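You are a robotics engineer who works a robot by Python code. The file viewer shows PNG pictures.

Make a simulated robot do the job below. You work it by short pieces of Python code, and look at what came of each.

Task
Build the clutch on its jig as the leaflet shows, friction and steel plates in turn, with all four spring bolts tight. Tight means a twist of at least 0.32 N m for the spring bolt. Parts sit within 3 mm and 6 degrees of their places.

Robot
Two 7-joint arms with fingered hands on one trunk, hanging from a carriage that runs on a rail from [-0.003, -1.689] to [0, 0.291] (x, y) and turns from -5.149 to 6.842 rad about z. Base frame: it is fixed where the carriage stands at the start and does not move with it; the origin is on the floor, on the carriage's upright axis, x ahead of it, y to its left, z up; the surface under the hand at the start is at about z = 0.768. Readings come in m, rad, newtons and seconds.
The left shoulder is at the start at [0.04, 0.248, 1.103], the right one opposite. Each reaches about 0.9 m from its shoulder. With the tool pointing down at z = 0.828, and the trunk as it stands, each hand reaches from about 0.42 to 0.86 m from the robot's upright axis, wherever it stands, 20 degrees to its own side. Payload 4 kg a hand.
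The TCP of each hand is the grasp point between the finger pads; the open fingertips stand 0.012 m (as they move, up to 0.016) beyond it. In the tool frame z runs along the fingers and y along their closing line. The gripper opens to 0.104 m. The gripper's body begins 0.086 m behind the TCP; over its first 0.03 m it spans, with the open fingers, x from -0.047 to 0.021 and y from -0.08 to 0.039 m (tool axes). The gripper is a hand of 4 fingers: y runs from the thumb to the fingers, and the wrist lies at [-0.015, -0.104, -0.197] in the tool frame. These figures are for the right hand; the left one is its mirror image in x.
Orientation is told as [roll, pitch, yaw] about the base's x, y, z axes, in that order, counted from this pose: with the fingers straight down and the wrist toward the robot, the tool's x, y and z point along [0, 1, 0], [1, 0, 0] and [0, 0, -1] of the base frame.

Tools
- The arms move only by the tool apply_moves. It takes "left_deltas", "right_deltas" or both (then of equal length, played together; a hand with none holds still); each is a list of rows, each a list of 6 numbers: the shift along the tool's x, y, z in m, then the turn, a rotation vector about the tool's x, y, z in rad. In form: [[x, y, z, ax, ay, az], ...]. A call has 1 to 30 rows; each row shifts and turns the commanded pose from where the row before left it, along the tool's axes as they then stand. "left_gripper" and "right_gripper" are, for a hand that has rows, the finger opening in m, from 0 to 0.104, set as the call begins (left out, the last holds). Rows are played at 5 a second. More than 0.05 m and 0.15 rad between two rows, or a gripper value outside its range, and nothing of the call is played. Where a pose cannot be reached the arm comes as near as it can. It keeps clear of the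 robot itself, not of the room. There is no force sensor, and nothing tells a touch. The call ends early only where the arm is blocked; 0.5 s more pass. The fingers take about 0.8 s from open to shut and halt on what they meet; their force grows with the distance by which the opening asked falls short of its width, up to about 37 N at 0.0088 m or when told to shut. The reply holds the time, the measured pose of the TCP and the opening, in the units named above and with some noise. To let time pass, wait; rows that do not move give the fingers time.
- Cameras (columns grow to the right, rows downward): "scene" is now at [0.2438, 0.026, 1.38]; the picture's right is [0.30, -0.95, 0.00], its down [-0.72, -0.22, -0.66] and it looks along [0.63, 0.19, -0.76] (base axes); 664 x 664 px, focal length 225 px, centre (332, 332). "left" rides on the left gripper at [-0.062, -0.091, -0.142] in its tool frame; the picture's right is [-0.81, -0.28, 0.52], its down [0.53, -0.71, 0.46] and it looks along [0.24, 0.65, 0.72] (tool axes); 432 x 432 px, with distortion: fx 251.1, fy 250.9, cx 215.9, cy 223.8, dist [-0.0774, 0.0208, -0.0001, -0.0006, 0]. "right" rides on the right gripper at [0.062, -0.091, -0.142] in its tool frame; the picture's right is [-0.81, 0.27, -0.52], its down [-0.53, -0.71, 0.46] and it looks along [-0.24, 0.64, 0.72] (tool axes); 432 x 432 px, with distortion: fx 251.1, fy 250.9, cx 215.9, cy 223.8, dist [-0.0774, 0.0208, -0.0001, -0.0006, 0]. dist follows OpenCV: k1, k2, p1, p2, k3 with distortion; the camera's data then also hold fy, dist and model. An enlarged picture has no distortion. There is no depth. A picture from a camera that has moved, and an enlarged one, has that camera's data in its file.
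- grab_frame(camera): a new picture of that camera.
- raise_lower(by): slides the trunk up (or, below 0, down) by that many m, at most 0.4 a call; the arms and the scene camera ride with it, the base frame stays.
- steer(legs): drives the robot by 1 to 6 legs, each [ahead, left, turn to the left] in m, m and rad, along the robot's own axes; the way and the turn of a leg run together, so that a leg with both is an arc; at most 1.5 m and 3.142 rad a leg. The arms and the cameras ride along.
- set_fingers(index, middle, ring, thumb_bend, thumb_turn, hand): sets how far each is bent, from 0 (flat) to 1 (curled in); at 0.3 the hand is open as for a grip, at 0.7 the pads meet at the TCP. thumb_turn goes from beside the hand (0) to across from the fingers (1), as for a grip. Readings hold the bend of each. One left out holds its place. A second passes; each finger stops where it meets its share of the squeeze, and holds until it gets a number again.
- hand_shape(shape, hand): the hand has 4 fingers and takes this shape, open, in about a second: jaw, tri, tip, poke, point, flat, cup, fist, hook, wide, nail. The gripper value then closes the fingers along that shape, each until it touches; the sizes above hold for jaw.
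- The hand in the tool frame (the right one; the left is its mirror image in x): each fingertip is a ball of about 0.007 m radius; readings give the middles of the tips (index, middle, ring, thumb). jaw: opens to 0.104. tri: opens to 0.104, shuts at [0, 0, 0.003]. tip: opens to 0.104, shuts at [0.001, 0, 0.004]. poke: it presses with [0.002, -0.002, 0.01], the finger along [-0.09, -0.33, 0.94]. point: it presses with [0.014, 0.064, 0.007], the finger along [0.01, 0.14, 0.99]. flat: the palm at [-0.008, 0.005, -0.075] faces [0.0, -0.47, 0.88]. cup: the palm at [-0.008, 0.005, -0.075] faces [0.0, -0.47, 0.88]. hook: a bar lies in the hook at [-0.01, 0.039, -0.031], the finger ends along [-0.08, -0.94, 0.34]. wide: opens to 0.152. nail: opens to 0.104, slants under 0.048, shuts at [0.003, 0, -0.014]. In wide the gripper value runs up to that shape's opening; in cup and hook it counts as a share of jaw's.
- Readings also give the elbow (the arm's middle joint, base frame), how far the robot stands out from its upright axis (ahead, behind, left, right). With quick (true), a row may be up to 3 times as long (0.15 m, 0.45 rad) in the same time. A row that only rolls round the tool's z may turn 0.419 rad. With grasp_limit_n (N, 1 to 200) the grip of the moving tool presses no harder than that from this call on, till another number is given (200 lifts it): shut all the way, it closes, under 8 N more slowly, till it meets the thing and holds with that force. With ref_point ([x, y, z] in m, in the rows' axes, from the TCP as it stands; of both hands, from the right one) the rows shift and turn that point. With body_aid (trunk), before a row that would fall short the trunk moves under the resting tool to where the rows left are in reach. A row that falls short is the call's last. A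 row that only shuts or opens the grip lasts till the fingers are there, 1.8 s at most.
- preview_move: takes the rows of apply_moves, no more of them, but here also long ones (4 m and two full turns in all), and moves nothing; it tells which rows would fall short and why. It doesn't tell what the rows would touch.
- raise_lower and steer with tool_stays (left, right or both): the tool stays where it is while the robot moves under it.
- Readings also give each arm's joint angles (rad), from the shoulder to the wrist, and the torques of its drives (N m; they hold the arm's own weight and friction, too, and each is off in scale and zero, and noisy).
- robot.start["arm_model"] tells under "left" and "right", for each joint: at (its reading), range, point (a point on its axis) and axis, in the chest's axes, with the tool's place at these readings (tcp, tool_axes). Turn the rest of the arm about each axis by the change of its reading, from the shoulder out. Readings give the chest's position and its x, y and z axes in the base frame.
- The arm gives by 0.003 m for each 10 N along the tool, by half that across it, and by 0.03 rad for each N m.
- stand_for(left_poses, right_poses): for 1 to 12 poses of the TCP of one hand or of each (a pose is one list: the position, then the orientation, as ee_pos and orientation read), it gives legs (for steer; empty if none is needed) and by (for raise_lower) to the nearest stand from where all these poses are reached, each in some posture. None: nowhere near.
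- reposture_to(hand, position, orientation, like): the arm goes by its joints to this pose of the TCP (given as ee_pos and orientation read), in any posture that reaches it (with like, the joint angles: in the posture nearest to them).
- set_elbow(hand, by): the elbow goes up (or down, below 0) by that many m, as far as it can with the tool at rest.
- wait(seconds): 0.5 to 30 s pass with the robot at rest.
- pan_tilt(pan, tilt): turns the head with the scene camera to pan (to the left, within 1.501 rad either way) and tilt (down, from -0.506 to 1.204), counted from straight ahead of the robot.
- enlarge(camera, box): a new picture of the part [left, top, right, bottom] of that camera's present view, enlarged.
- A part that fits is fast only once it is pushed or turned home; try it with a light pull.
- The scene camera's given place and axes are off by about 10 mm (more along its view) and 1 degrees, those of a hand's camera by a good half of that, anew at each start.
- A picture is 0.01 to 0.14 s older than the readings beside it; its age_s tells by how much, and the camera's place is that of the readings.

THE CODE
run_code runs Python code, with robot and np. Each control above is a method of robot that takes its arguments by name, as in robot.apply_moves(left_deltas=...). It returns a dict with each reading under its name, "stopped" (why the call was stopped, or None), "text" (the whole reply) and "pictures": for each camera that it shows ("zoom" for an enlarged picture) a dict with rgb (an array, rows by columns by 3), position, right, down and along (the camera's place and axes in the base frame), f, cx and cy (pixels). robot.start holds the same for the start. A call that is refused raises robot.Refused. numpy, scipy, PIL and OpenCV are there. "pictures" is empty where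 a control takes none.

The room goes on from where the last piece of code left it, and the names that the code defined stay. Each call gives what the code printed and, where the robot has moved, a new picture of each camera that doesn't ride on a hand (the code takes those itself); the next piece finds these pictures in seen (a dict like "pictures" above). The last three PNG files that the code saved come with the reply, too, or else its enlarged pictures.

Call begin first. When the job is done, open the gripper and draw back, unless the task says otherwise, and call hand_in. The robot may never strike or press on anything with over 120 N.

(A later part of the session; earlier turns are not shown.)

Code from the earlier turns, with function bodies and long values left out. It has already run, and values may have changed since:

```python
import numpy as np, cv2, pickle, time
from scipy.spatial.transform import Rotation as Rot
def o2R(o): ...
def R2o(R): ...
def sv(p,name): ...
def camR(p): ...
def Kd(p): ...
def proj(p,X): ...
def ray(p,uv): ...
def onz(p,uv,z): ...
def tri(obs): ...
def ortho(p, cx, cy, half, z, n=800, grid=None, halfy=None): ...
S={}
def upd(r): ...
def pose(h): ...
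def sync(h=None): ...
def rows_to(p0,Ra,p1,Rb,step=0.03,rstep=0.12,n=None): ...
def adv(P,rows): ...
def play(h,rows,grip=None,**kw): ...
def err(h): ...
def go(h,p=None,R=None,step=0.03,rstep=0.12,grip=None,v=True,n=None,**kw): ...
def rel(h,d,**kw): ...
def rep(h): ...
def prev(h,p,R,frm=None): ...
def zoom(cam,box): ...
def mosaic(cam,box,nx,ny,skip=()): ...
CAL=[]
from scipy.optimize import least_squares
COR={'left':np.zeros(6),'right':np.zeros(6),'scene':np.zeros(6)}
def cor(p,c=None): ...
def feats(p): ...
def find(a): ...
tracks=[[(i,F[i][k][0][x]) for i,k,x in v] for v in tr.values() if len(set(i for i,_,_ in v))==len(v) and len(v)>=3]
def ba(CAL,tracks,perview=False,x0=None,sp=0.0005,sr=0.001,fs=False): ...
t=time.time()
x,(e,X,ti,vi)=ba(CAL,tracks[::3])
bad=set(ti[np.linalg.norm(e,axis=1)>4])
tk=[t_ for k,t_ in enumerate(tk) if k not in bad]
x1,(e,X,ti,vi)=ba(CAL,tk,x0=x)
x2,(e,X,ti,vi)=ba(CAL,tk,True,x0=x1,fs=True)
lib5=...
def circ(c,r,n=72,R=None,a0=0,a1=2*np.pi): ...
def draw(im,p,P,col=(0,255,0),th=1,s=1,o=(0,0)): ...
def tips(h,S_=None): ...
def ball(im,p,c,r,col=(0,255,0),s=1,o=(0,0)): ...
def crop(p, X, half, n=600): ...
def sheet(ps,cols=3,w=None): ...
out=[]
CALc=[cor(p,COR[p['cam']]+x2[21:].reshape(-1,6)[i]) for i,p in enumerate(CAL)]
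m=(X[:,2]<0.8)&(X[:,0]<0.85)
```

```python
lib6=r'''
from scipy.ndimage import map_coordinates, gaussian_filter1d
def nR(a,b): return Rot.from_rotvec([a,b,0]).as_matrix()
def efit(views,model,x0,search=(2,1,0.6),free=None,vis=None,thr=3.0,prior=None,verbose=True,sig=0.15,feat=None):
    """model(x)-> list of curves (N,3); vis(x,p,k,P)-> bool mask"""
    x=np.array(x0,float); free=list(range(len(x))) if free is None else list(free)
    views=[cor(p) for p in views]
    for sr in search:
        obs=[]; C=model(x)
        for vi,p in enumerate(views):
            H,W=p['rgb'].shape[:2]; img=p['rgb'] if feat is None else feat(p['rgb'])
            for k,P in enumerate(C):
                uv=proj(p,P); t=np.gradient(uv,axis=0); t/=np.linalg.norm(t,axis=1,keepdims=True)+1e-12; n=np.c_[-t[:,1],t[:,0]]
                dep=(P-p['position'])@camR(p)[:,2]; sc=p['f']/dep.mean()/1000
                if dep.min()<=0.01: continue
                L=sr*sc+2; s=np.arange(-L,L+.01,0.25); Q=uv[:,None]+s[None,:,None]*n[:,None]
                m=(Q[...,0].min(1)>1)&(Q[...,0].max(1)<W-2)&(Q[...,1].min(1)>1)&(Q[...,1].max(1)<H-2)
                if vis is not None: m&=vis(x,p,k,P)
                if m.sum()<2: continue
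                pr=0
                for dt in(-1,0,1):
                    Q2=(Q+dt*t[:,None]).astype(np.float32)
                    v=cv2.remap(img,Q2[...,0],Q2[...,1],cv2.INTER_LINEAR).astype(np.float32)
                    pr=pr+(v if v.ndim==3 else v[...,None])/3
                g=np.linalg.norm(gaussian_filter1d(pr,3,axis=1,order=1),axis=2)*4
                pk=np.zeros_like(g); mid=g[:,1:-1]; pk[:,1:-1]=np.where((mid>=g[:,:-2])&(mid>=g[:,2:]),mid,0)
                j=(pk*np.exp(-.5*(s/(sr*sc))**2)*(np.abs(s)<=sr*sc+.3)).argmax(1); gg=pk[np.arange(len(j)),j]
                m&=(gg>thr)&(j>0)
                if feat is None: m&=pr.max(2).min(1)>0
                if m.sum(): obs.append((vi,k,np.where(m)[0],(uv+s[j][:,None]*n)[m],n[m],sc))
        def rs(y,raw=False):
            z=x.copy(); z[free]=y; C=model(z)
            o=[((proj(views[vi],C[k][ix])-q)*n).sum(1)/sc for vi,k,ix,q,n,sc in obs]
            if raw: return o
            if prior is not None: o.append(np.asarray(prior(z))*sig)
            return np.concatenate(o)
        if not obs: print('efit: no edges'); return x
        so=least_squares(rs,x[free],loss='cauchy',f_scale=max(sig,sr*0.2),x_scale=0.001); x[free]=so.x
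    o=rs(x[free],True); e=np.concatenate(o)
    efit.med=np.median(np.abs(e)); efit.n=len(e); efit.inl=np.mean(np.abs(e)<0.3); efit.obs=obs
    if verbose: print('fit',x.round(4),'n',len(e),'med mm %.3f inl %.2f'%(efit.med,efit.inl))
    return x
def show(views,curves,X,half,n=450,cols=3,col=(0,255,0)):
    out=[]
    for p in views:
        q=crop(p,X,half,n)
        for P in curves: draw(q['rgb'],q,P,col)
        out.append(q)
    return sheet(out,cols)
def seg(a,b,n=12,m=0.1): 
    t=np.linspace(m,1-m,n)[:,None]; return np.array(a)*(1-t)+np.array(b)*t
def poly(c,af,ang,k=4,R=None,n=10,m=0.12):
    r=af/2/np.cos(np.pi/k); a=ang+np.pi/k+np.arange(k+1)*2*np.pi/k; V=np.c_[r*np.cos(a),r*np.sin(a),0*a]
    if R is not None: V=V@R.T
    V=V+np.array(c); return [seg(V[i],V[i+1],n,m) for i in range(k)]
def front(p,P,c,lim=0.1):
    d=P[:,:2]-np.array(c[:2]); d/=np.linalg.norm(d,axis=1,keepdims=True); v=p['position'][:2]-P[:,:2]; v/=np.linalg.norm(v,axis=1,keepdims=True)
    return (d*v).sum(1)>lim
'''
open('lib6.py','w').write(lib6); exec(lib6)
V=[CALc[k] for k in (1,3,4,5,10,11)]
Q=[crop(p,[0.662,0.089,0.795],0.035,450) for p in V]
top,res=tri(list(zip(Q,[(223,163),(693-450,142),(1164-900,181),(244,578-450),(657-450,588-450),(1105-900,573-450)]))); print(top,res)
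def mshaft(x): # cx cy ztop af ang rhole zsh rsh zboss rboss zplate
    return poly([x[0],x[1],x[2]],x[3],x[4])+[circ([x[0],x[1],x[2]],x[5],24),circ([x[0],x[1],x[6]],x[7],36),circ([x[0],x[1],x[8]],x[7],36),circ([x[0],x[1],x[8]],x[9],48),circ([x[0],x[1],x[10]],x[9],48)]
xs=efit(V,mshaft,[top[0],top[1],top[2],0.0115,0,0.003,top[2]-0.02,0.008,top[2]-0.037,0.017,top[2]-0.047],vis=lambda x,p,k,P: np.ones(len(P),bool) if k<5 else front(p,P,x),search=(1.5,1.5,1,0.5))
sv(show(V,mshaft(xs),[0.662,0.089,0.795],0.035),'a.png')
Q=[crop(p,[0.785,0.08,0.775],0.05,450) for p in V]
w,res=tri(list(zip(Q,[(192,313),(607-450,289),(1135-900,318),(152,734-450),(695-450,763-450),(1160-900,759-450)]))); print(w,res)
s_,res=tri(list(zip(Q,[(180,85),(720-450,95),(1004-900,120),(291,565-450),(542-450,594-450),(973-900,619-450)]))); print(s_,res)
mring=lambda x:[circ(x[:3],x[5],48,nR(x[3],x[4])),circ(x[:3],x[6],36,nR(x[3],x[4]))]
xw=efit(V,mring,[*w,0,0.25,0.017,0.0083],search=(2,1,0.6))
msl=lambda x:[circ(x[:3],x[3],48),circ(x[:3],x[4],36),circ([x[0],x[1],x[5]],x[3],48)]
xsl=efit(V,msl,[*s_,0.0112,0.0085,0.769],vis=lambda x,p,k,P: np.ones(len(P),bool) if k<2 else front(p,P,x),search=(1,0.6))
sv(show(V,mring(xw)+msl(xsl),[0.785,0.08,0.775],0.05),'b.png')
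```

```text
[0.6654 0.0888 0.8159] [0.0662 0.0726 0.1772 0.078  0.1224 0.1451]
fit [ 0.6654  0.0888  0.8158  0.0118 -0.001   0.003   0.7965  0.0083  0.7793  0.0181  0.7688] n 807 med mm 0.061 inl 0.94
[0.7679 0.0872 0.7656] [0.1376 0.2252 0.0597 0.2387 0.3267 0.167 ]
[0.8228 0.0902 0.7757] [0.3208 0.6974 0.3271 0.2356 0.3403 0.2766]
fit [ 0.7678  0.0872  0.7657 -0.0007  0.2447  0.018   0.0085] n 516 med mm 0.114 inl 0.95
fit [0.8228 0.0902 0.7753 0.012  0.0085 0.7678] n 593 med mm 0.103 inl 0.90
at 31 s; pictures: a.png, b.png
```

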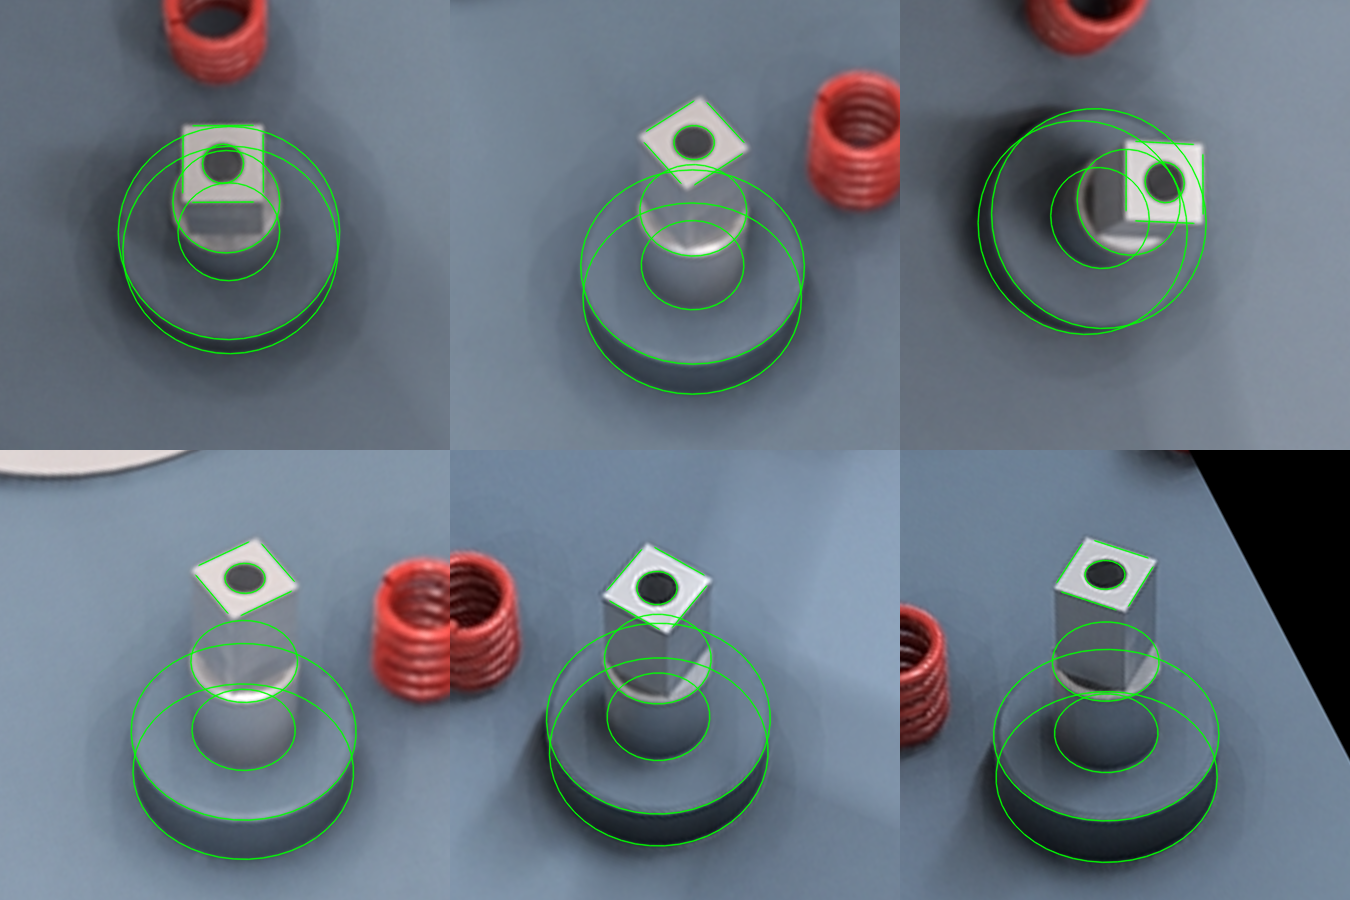

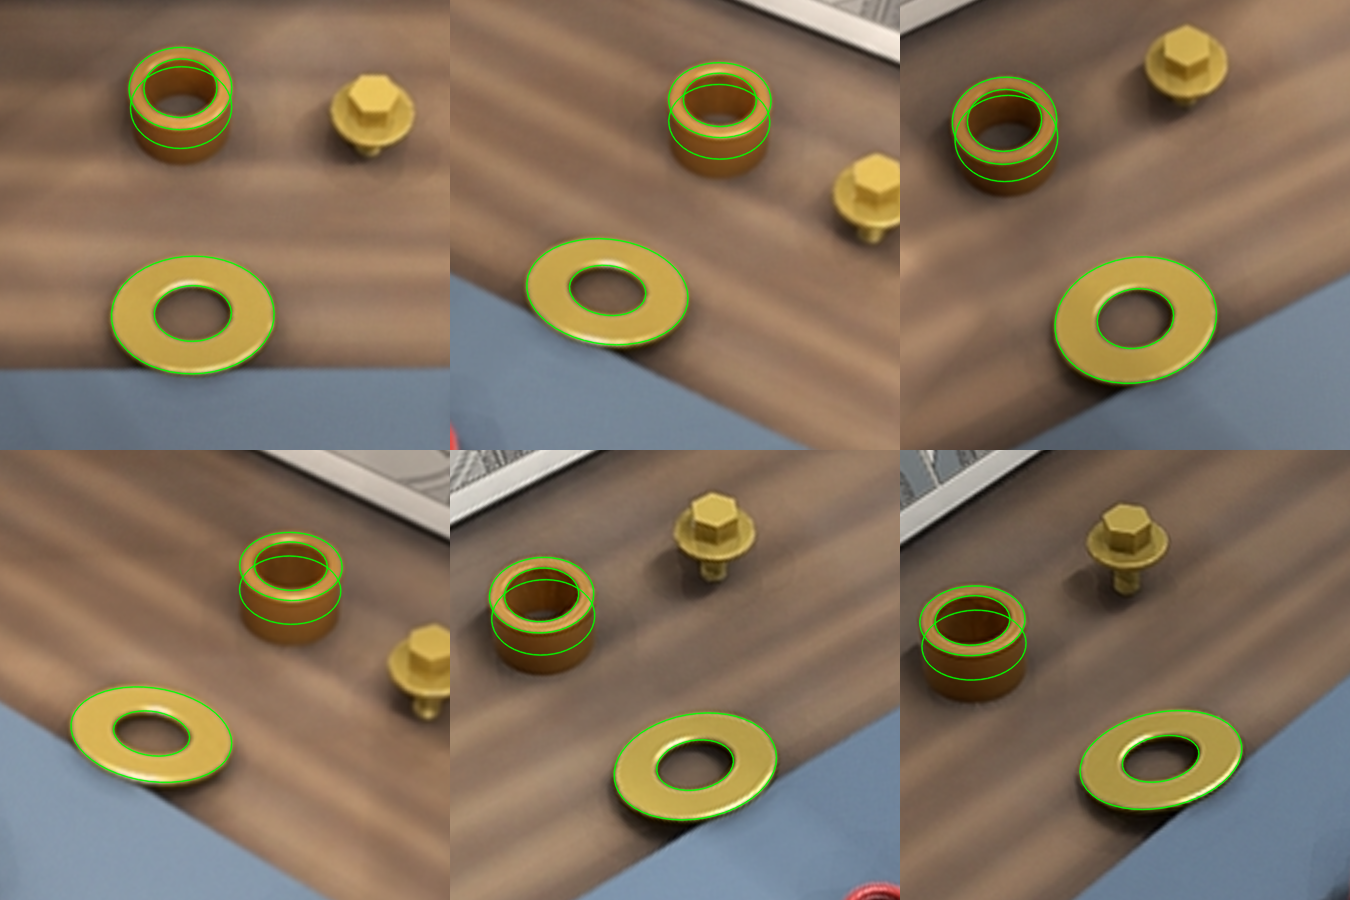

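```python
JIG=np.array([0.6654,0.0888])
xsl=efit(V,msl,[*xsl[:5],0.7605],vis=lambda x,p,k,P: np.ones(len(P),bool) if k<2 else front(p,P,x),search=(1,0.6))
VH=[CALc[k] for k in (1,2,3,7,11,12)]
Q=[crop(p,[0.82,0.27,0.79],0.065,450) for p in VH]
posts=[[(181,117),(623-450,120),(1096-900,111),(159,583-450),(596-450,609-450),(1045-900,617-450)],
[(252,56),(681-450,61),(1186-900,71),(187,509-450),(573-450,529-450),(1015-900,530-450)],
[(346,102),(782-450,94),(1263-900,120),(299,525-450),(686-450,510-450),(1127-900,505-450)],
[(277,166),(728-450,156),(1173-900,164),(276,601-450),(716-450,588-450),(1164-900,589-450)]]
PP=[]
for o in posts:
    X_,res=tri(list(zip(Q,o))); PP.append(X_); print(X_,res)
PP=np.array(PP); hc=PP.mean(0); print(hc,np.linalg.norm((PP-hc)[:,:2],axis=1),np.degrees(np.arctan2(*(PP-hc)[:,1::-1].T)))
def mhub(x): # cx cy ztop rp ang ro ri zfl rfl zsp rsp rin zb af
    C=[]
    for k in range(4):
        a=x[4]+k*np.pi/2; c=[x[0]+x[3]*np.cos(a),x[1]+x[3]*np.sin(a),x[2]]; C+=[circ(c,x[6],16),circ(c,x[5],20)]
    C+=[circ([x[0],x[1],x[7]],x[8],90),circ([x[0],x[1],x[9]],x[10],90),circ([x[0],x[1],x[9]],x[11],90),circ([x[0],x[1],x[7]],x[10],90),circ([x[0],x[1],x[12]],x[14],40)]+poly([x[0],x[1],x[12]],x[13],x[4]+np.pi/4)
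    return C
a0=np.arctan2(*(PP[2]-hc)[1::-1])
xh=np.array([*hc,0.0235,a0,0.005,0.003,0.772,0.052,0.790,0.040,0.034,0.785,0.0125,0.0125])
xh=efit(VH,mhub,xh,search=(3,2,1,0.6),vis=lambda x,p,k,P: front(p,P,x) if k==11 else np.ones(len(P),bool))
sv(show(VH,mhub(xh),[hc[0],hc[1],0.79],0.06),'a.png')
VB=[CALc[k] for k in (0,5,6,9,13,3)]
sv(show(VB,[],[0.68,-0.115,0.785],0.08),'b.png')
```

```text
fit [0.8229 0.0902 0.7753 0.012  0.0085 0.7604] n 644 med mm 0.084 inl 0.97
[0.8265 0.2907 0.8158] [0.1062 0.1046 0.2008 0.2332 0.1151 0.2219]
[0.8604 0.2906 0.8159] [0.146  0.3302 0.3474 0.2724 0.3576 0.0841]
[0.8603 0.2567 0.8158] [0.0422 0.219  0.2407 0.1712 0.3406 0.2242]
[0.8264 0.2565 0.8159] [0.2228 0.1108 0.1176 0.1674 0.152  0.2834]
[0.8434 0.2736 0.8158] [0.024  0.024  0.0239 0.0241] [ 134.7239   44.9828  -44.9565 -134.8746]
fit [ 0.8435  0.2737  0.8157  0.024  -0.7861  0.0029  0.0029  0.7719  0.0545  0.7899  0.0403  0.0341  0.7858  0.0121  0.013 ] n 2905 med mm 0.093 inl 0.88
at 31 s; pictures: a.png, b.png
```

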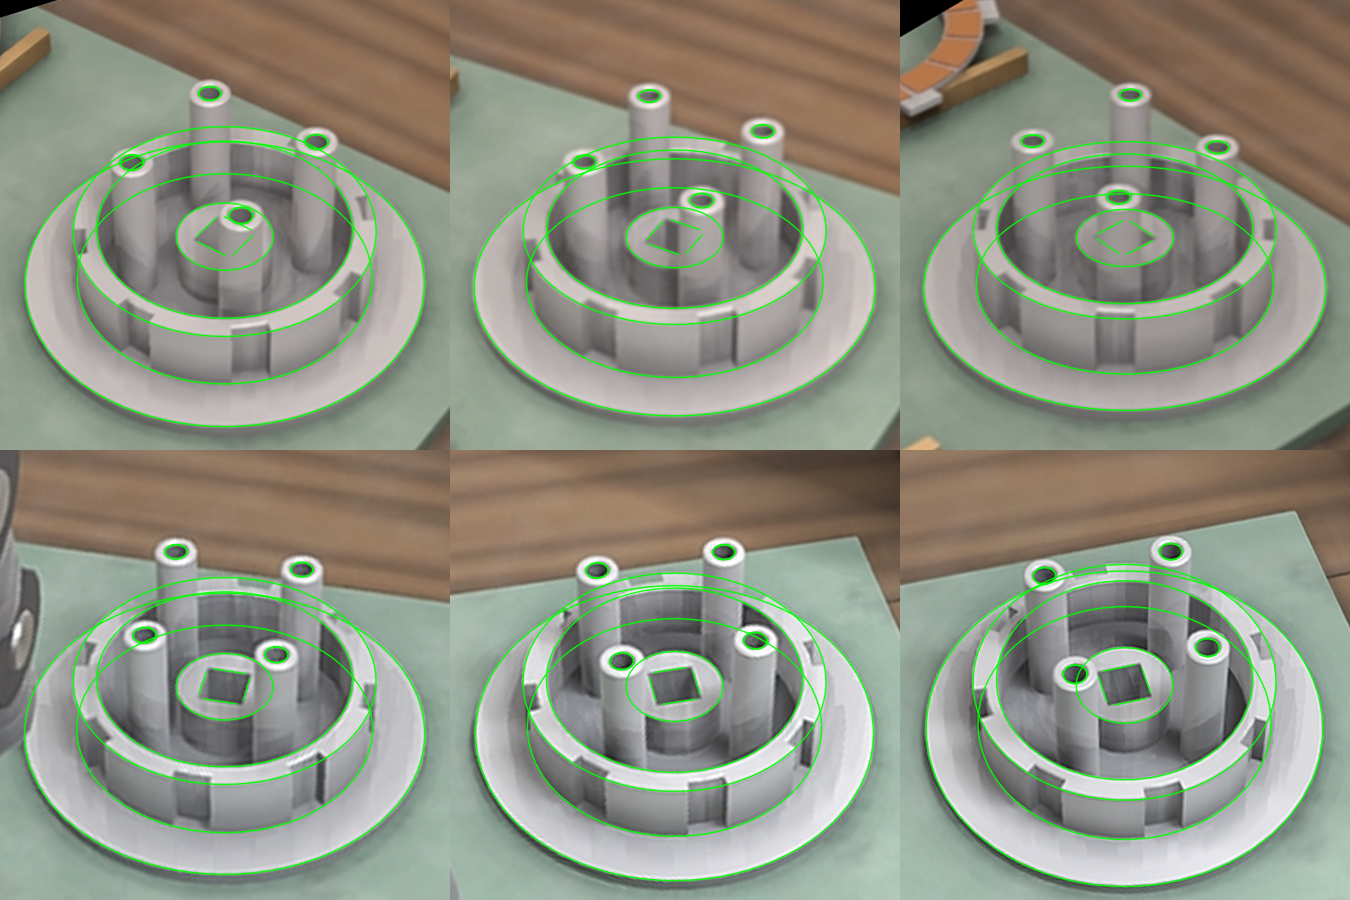

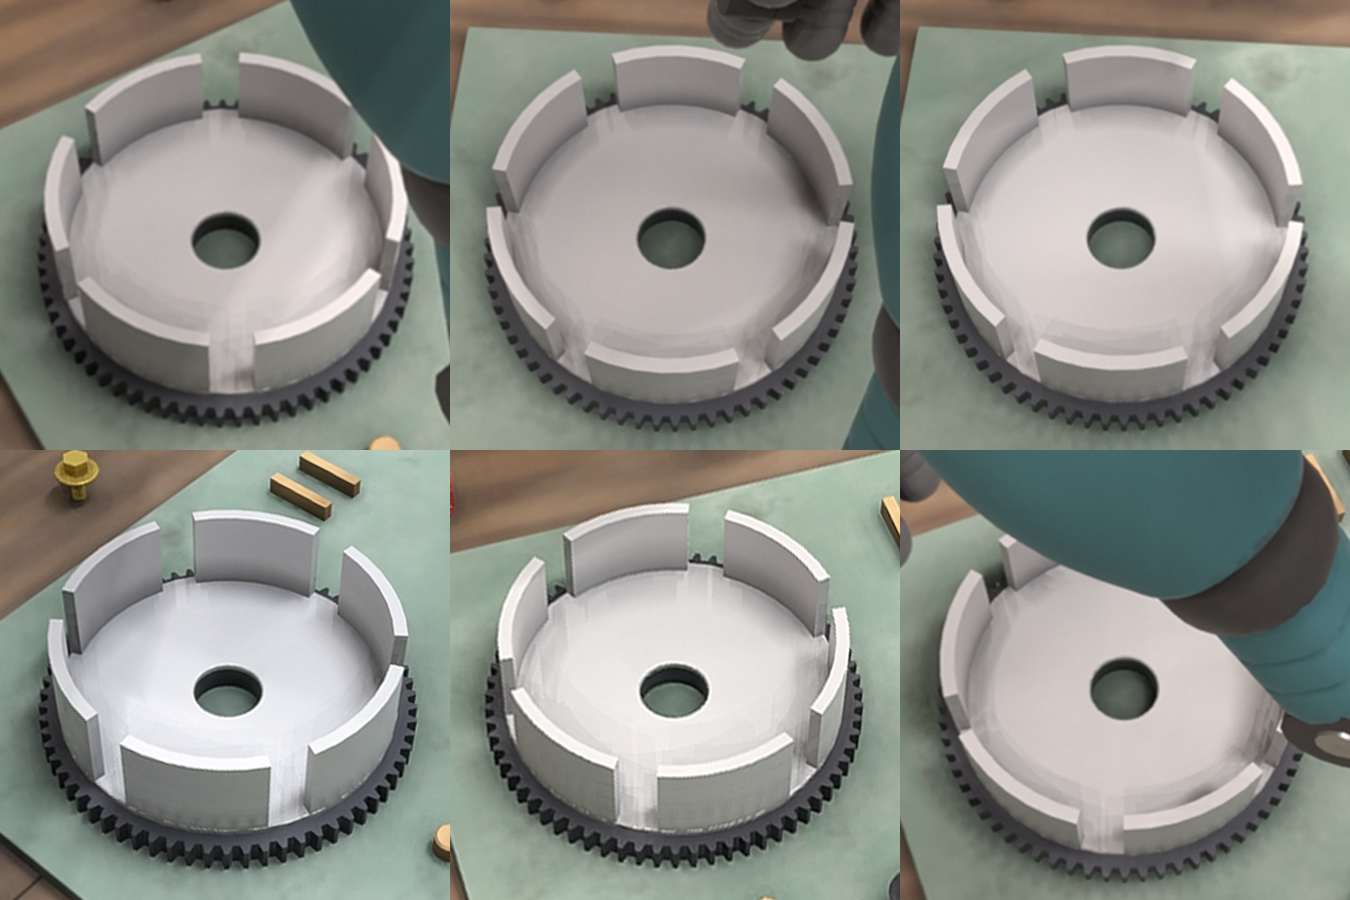

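```python
Q=[crop(p,[0.68,-0.115,0.785],0.08,450) for p in VB]
bc,res=tri(list(zip(Q,[(226,240),(671-450,238),(1121-900,238),(228,690-450),(674-450,690-450),(1123-900,688-450)]))); print(bc,res)
c1,res=tri([(Q[1],(616-450,53)),(Q[2],(1064-900,54)),(Q[4],(564-450,531-450)),(Q[0],(86,105))]); print(c1,res, np.linalg.norm((c1-bc)[:2]), np.degrees(np.arctan2(*(c1-bc)[1::-1])))
def mbask(x,R=np.eye(3)): # cx cy zfloor rb ztop ro ri ang hw
    c=np.array([x[0],x[1],x[2]]); C=[circ([0,0,0],x[3],48)]; h=x[4]-x[2]
    for k in range(6):
        a=x[7]+k*np.pi/3; d=x[8]/x[5]
        C+=[circ([0,0,h],x[5],14,a0=a+d+.03,a1=a+np.pi/3-d-.03),circ([0,0,h],x[6],14,a0=a+d+.03,a1=a+np.pi/3-d-.03)]
        for s in(-1,1):
            u=np.array([np.cos(a),np.sin(a),0]); w=np.array([-np.sin(a),np.cos(a),0])
            pi_=u*np.sqrt(x[6]**2-x[8]**2)+s*w*x[8]; po=u*np.sqrt(x[5]**2-x[8]**2)+s*w*x[8]
            C+=[seg(pi_+[0,0,h],po+[0,0,h],4,0.25)]
    return [P@R.T+c for P in C]
xb=efit(VB[:5],mbask,[*bc,0.012,c1[2],0.061,0.057,np.radians(30),0.007],search=(2,1.5,1,0.6))
sv(show(VB,mbask(xb),[0.68,-0.115,0.785],0.08),'a.png')
VS=[CALc[k] for k in (2,3,4,7,8,10)]
sv(show(VS,[],[0.585,0.17,0.775],0.08),'b.png')
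sv(show(VS,[],[0.70,0.21,0.775],0.07),'c.png')
```

```text
[ 0.6773 -0.1138  0.7796] [0.1594 0.1339 0.1173 0.0721 0.1819 0.4846]
[ 0.7335 -0.0906  0.8118] [0.6139 0.6051 0.5212 0.1159] 0.060836775365079504 22.456275203312668
code16:12: RuntimeWarning: invalid value encountered in sqrt
  pi_=u*np.sqrt(x[6]**2-x[8]**2)+s*w*x[8]; po=u*np.sqrt(x[5]**2-x[8]**2)+s*w*x[8]
fit [ 0.6775 -0.1138  0.7792  0.0122  0.8119  0.0606  0.056   0.5309  0.0069] n 1368 med mm 0.068 inl 0.98
at 31 s; pictures: a.png, b.png, c.png
```

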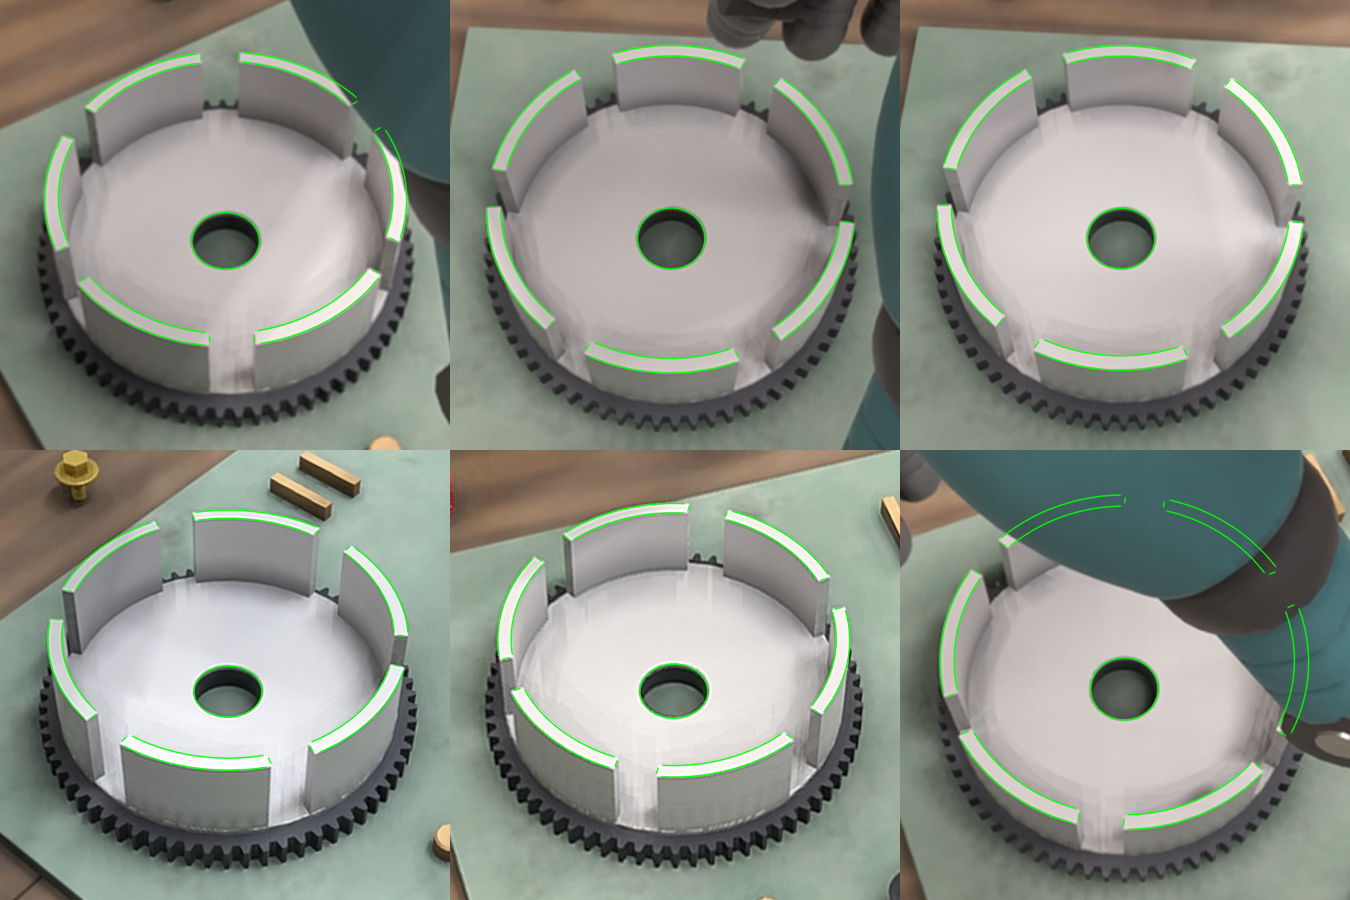

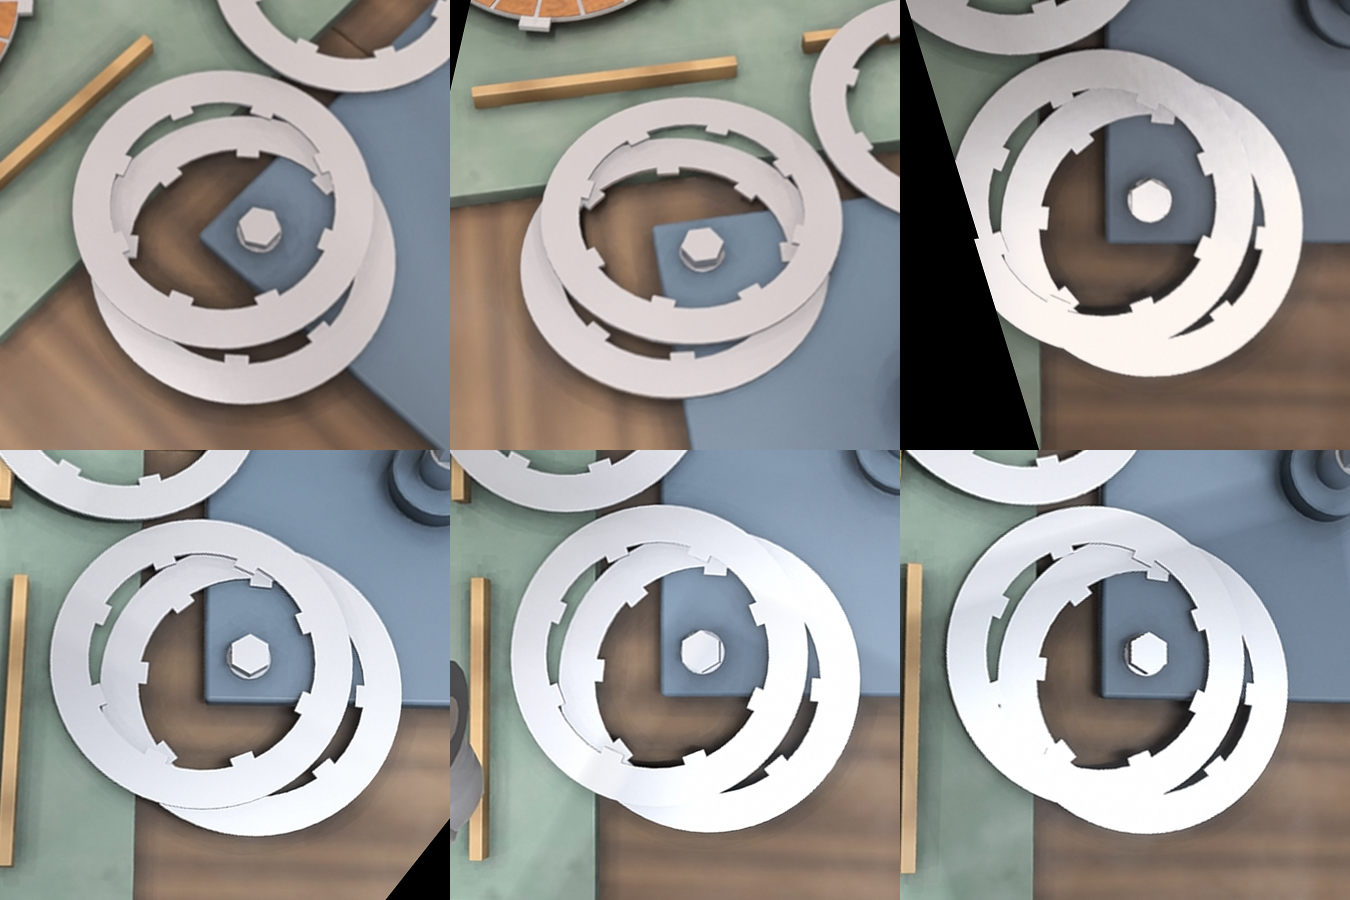

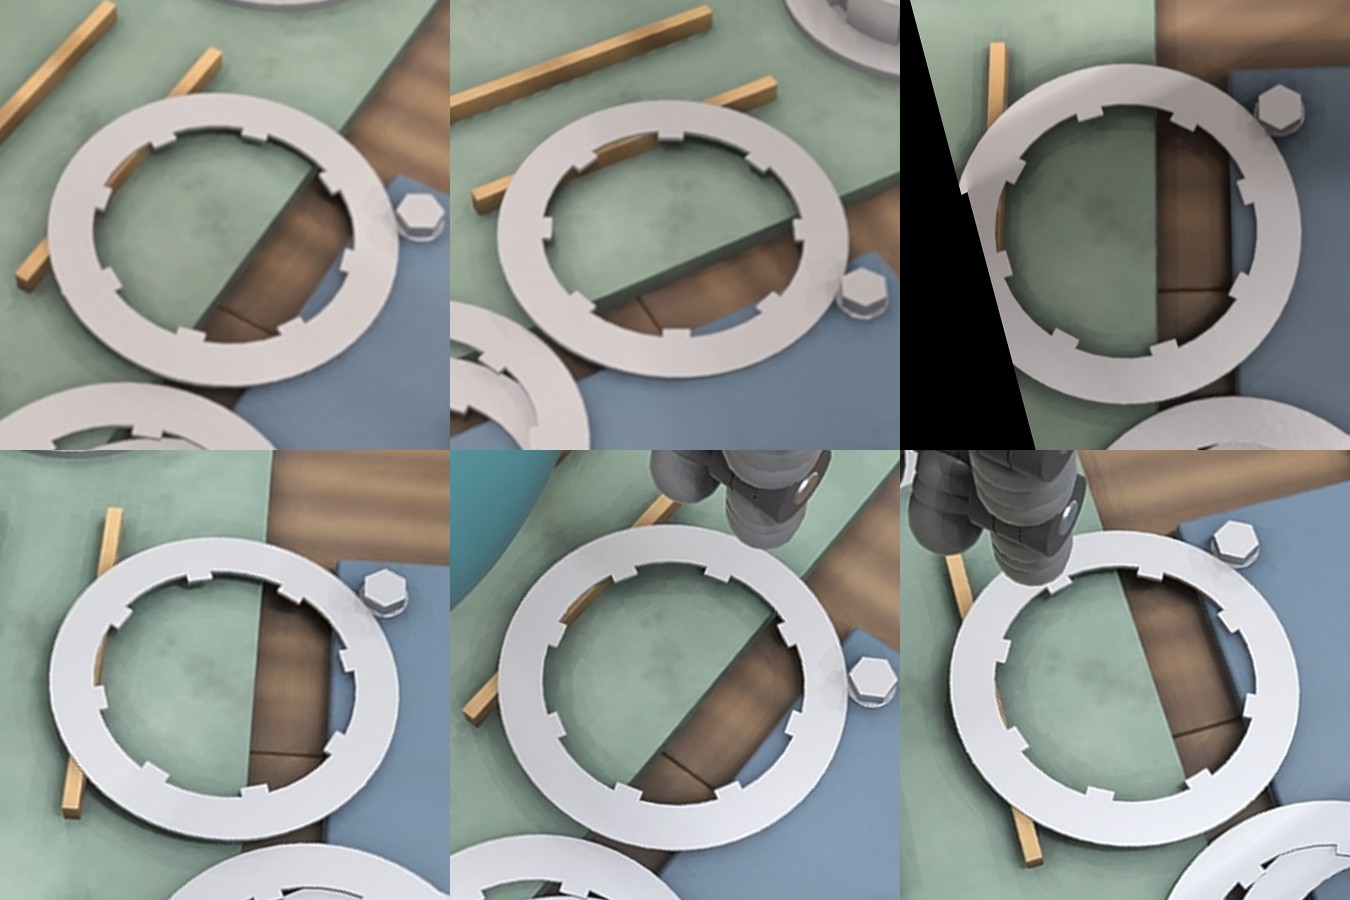

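```python
lib7=r'''
def RZ(a): return Rot.from_rotvec([0,0,a]).as_matrix()
def msteel(x,R=None): # cx cy cz a b ang ro ri rt hw
    R=nR(x[3],x[4])@RZ(x[5]) if R is None else R
    C=[circ([0,0,0],x[6],120)]
    for k in range(8):
        a=k*np.pi/4; d=x[9]/x[7]; u=np.array([np.cos(a),np.sin(a),0]); w=np.array([-np.sin(a),np.cos(a),0])
        C+=[circ([0,0,0],x[7],8,a0=a+d+.04,a1=a+np.pi/4-d-.04),seg(u*x[8]-w*x[9],u*x[8]+w*x[9],5,.2)]
        C+=[seg(u*x[8]+s*w*x[9],u*x[7]+s*w*x[9],3,.3) for s in(-1,1)]
    return [P@R.T+np.array(x[:3]) for P in C]
def mfric(x,R=None): # cx cy cz a b ang ro ri rt hw
    R=nR(x[3],x[4])@RZ(x[5]) if R is None else R
    C=[circ([0,0,0],x[7],120)]
    for k in range(6):
        a=k*np.pi/3; d=x[9]/x[6]; u=np.array([np.cos(a),np.sin(a),0]); w=np.array([-np.sin(a),np.cos(a),0])
        C+=[circ([0,0,0],x[6],12,a0=a+d+.04,a1=a+np.pi/3-d-.04),seg(u*x[8]-w*x[9],u*x[8]+w*x[9],6,.2)]
        C+=[seg(u*x[8]+s*w*x[9],u*x[6]+s*w*x[9],4,.25) for s in(-1,1)]
    return [P@R.T+np.array(x[:3]) for P in C]
'''
open('lib7.py','w').write(lib7); exec(lib7)
mr=lambda x:[circ(x[:3],x[5],120,nR(x[3],x[4])),circ(x[:3],x[6],90,nR(x[3],x[4]))]
def fitsteel(V,c,ang=None):
    x=efit(V,mr,[*c,0,0,0.0545,0.041],search=(5,3,2,1),free=[0,1,2,3,4],verbose=False)
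    best=None
    for a in np.arange(0,45,3):
        y=np.array([*x[:5],np.radians(a),0.0545,0.041,0.0375,0.004]); y=efit(V,msteel,y,search=(1,),free=[5],verbose=False); sc=efit.n*efit.inl
        if best is None or sc>best[0]: best=(sc,y)
    return efit(V,msteel,best[1],search=(1,0.6))
t=time.time()
S1=fitsteel(VS,[0.70,0.21,0.773]); S2=fitsteel(VS,[0.596,0.178,0.772]); S3=fitsteel(VS,[0.582,0.158,0.770]); print(time.time()-t)
sv(show(VS,msteel(S2)+msteel(S3),[0.585,0.17,0.775],0.08),'a.png')
sv(show(VS,msteel(S1),[0.70,0.21,0.775],0.07),'b.png')
VF=[CALc[k] for k in (7,10,11,12,13,2)]
sv(show(VF,[],[0.565,0.34,0.775],0.075),'c.png')
```

```text
fit [ 0.6994  0.2097  0.7739  0.0855 -0.0023  0.2978  0.0546  0.0408  0.0378  0.0041] n 1656 med mm 0.057 inl 0.98
fit [ 0.5924  0.1779  0.7709 -0.001  -0.0009  0.3693  0.0546  0.0409  0.0379  0.0041] n 1594 med mm 0.087 inl 0.91
fit [ 0.5833  0.1599  0.7693 -0.0025 -0.0027  0.6921  0.0546  0.0408  0.0378  0.0041] n 1316 med mm 0.059 inl 0.96
40.939751625061035
at 31 s; pictures: a.png, b.png, c.png
```

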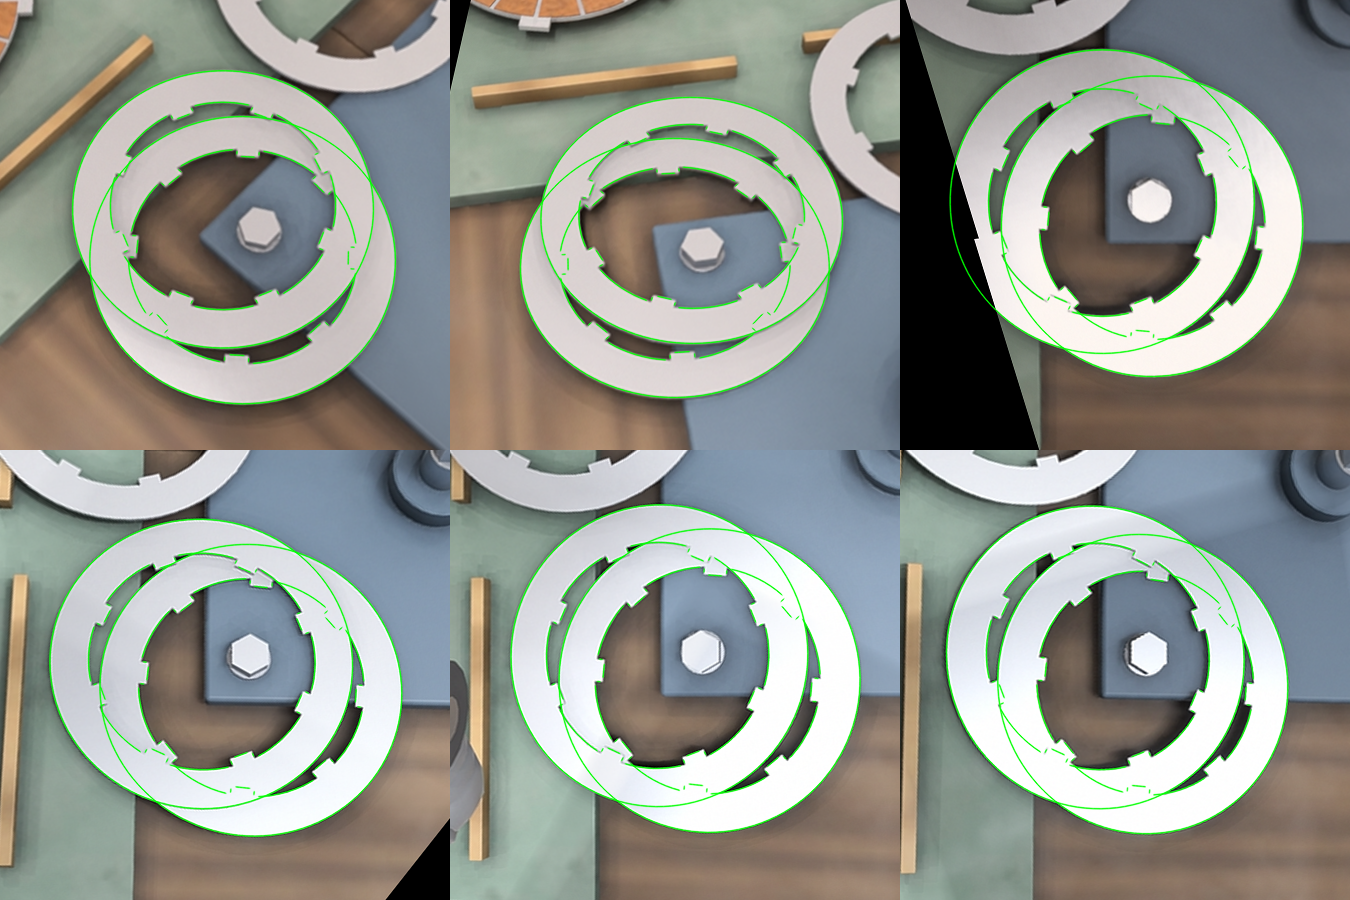

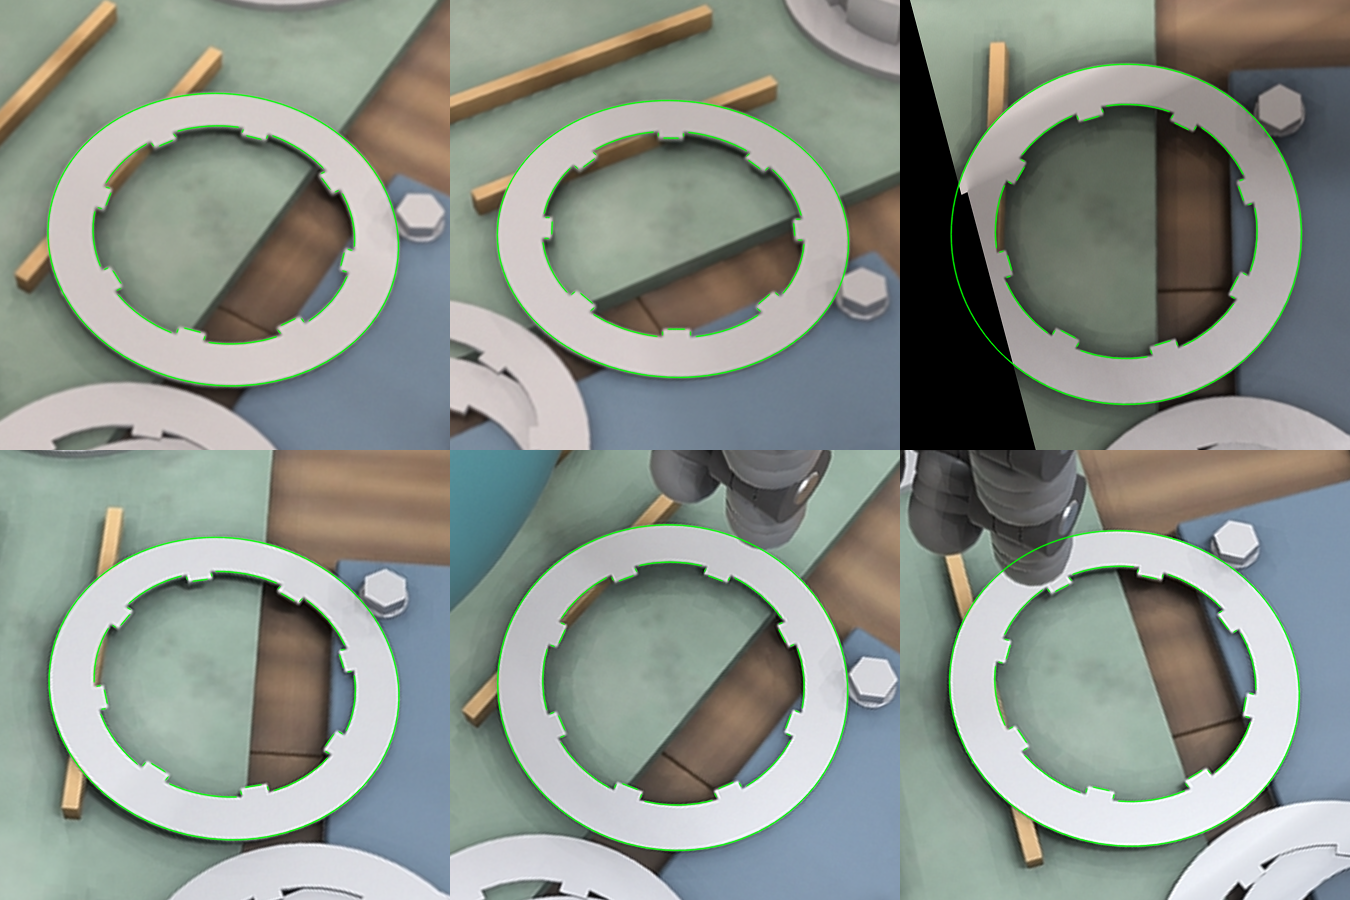

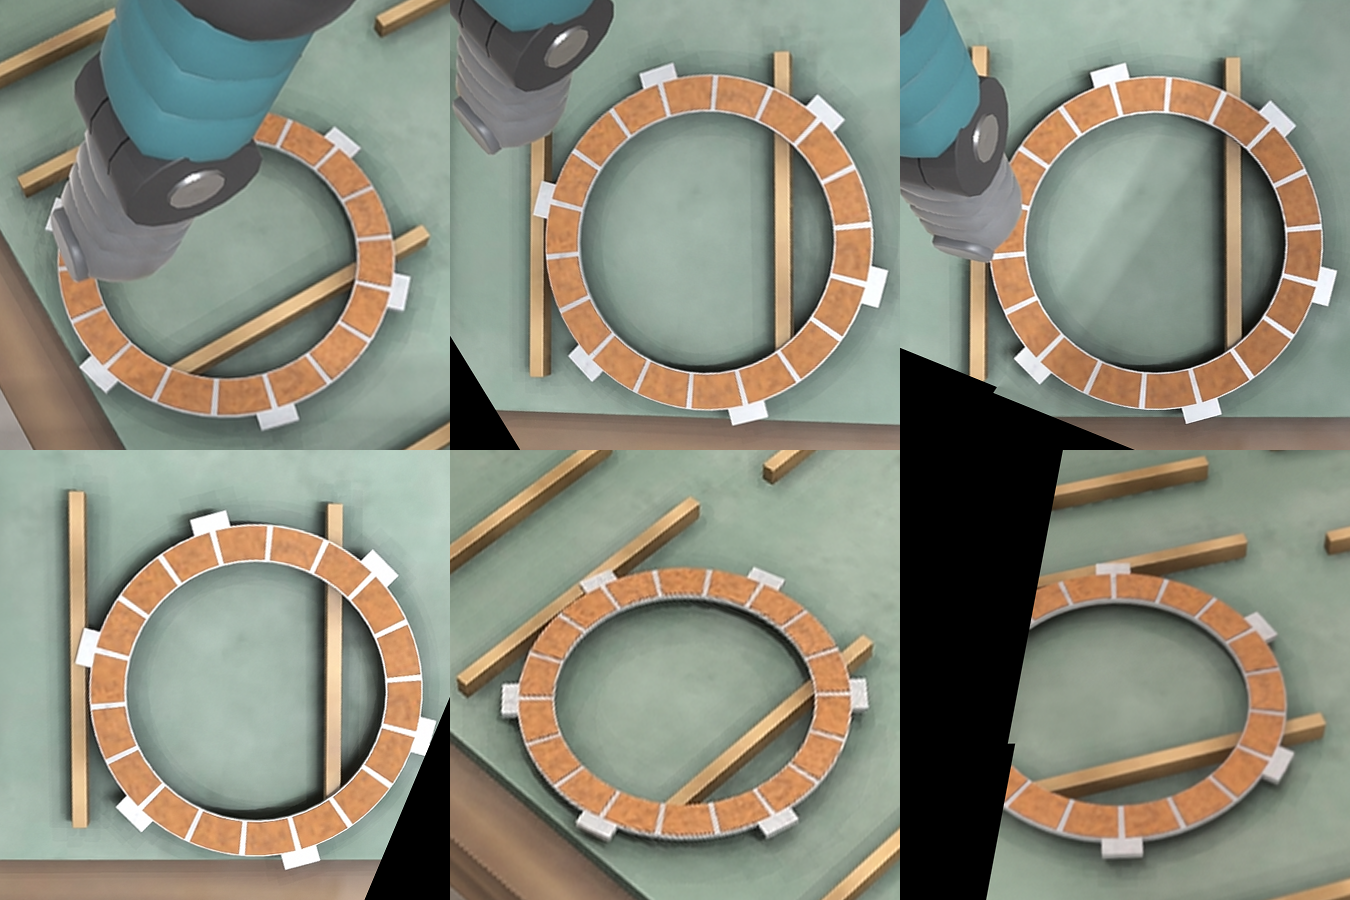

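```python
lib6b=r'''
def efit(views,model,x0,search=(2,1,0.6),free=None,vis=None,thr=3.0,prior=None,verbose=True,sig=0.15,feat=None,solve=True):
    x=np.array(x0,float); free=list(range(len(x))) if free is None else list(free)
    views=[cor(p) for p in views]; Rs=[camR(p) for p in views]
    imgs=[p['rgb'] if feat is None else feat(p['rgb']) for p in views]
    for sr in search:
        obs=[]; C=model(x); P=np.vstack(C); T3=np.vstack([np.gradient(c,axis=0) for c in C]); T3/=np.linalg.norm(T3,axis=1,keepdims=True)+1e-15
        for vi,p in enumerate(views):
            H,W=p['rgb'].shape[:2]; img=imgs[vi]
            dep=(P-p['position'])@Rs[vi][:,2]
            if dep.min()<=0.01: continue
            uv=proj(p,P); t=proj(p,P+T3*1e-4)-uv; t/=np.linalg.norm(t,axis=1,keepdims=True)+1e-12; n=np.c_[-t[:,1],t[:,0]]
            sc=p['f']/dep.mean()/1000
            L=sr*sc+2; s=np.arange(-L,L+.01,0.25); Q=uv[:,None]+s[None,:,None]*n[:,None]
            m=(Q[...,0].min(1)>1)&(Q[...,0].max(1)<W-2)&(Q[...,1].min(1)>1)&(Q[...,1].max(1)<H-2)
            if vis is not None: m&=np.concatenate([vis(x,p,k,c) for k,c in enumerate(C)])
            if m.sum()<2: continue
            pr=0
            for dt in(-1,0,1):
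                Q2=(Q+dt*t[:,None]).astype(np.float32)
                v=cv2.remap(img,Q2[...,0],Q2[...,1],cv2.INTER_LINEAR).astype(np.float32)
                pr=pr+(v if v.ndim==3 else v[...,None])/3
            g=np.linalg.norm(gaussian_filter1d(pr,3,axis=1,order=1),axis=2)*4
            pk=np.zeros_like(g); mid=g[:,1:-1]; pk[:,1:-1]=np.where((mid>=g[:,:-2])&(mid>=g[:,2:]),mid,0)
            j=(pk*np.exp(-.5*(s/(sr*sc))**2)*(np.abs(s)<=sr*sc+.3)).argmax(1); gg=pk[np.arange(len(j)),j]
            m&=(gg>thr)&(j>0)
            if feat is None: m&=pr.max(2).min(1)>0
            if m.sum(): obs.append((vi,np.where(m)[0],(uv+s[j][:,None]*n)[m],n[m],sc,gg[m]))
        def rs(y,raw=False):
            z=x.copy(); z[free]=y; P=np.vstack(model(z))
            o=[((proj(views[vi],P[ix])-q)*n).sum(1)/sc for vi,ix,q,n,sc,_ in obs]
            if raw: return o
            if prior is not None: o.append(np.asarray(prior(z))*sig)
            return np.concatenate(o)
        if not obs: print('efit: no edges'); efit.n=0; efit.inl=0; efit.score=0; return x
        if solve:
            so=least_squares(rs,x[free],loss='cauchy',f_scale=max(sig,sr*0.2),x_scale=0.001,max_nfev=12,ftol=1e-5); x[free]=so.x
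    o=rs(x[free],True); e=np.concatenate(o)
    efit.med=np.median(np.abs(e)); efit.n=len(e); efit.inl=np.mean(np.abs(e)<0.3); efit.obs=obs
    efit.score=(np.minimum(np.concatenate([b[5] for b in obs]),25)*np.exp(-.5*(e/max(0.3,sr*.4))**2)).sum()
    if verbose: print('fit',x.round(4),'n',len(e),'med mm %.3f inl %.2f'%(efit.med,efit.inl))
    return x
mr=lambda x:[circ(x[:3],x[5],120,nR(x[3],x[4])),circ(x[:3],x[6],90,nR(x[3],x[4]))]
ST=[0.0546,0.0408,0.0378,0.0041]; FR=[0.0546,0.043,0.0605,0.006]
def fitplate(V,c,kind,tilt=(0,0),search=(5,3,2,1),allfree=False,vis=None):
    D,mod,per=(ST,msteel,45) if kind=='s' else (FR,mfric,60)
    x=efit(V,mr,[*c,*tilt,D[0],D[1]],search=search,free=[0,1,2,3,4],verbose=False,vis=vis)
    best=None
    for a in np.arange(0,per,1.5):
        y=np.array([*x[:5],np.radians(a),*D]); efit(V,mod,y,search=(1.2,),free=[5],verbose=False,solve=False,vis=vis)
        if best is None or efit.score>best[0]: best=(efit.score,y)
    return efit(V,mod,best[1],search=(1,0.6),free=None if allfree else range(6),vis=vis)
'''
open('lib6b.py','w').write(lib6b); exec(lib6b)
t=time.time()
F1=fitplate(VF,[0.565,0.34,0.777],'f',allfree=True); print(time.time()-t)
sv(show(VF,mfric(F1),F1[:3],0.075),'a.png')
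VR=[CALc[k] for k in (0,3,5,6,9,13)]
sv(show(VR,[],[0.565,-0.145,0.78],0.045),'b.png')
sv(show([CALc[k] for k in (2,12,13)],[],[0.88,0.59,0.78],0.09),'c.png')
```

```text
fit [ 0.5621  0.3418  0.778  -0.0004 -0.006   0.2899  0.0545  0.0429  0.0604  0.0057] n 1005 med mm 0.323 inl 0.47
2.388679265975952
at 31 s; pictures: a.png, b.png, c.png
```

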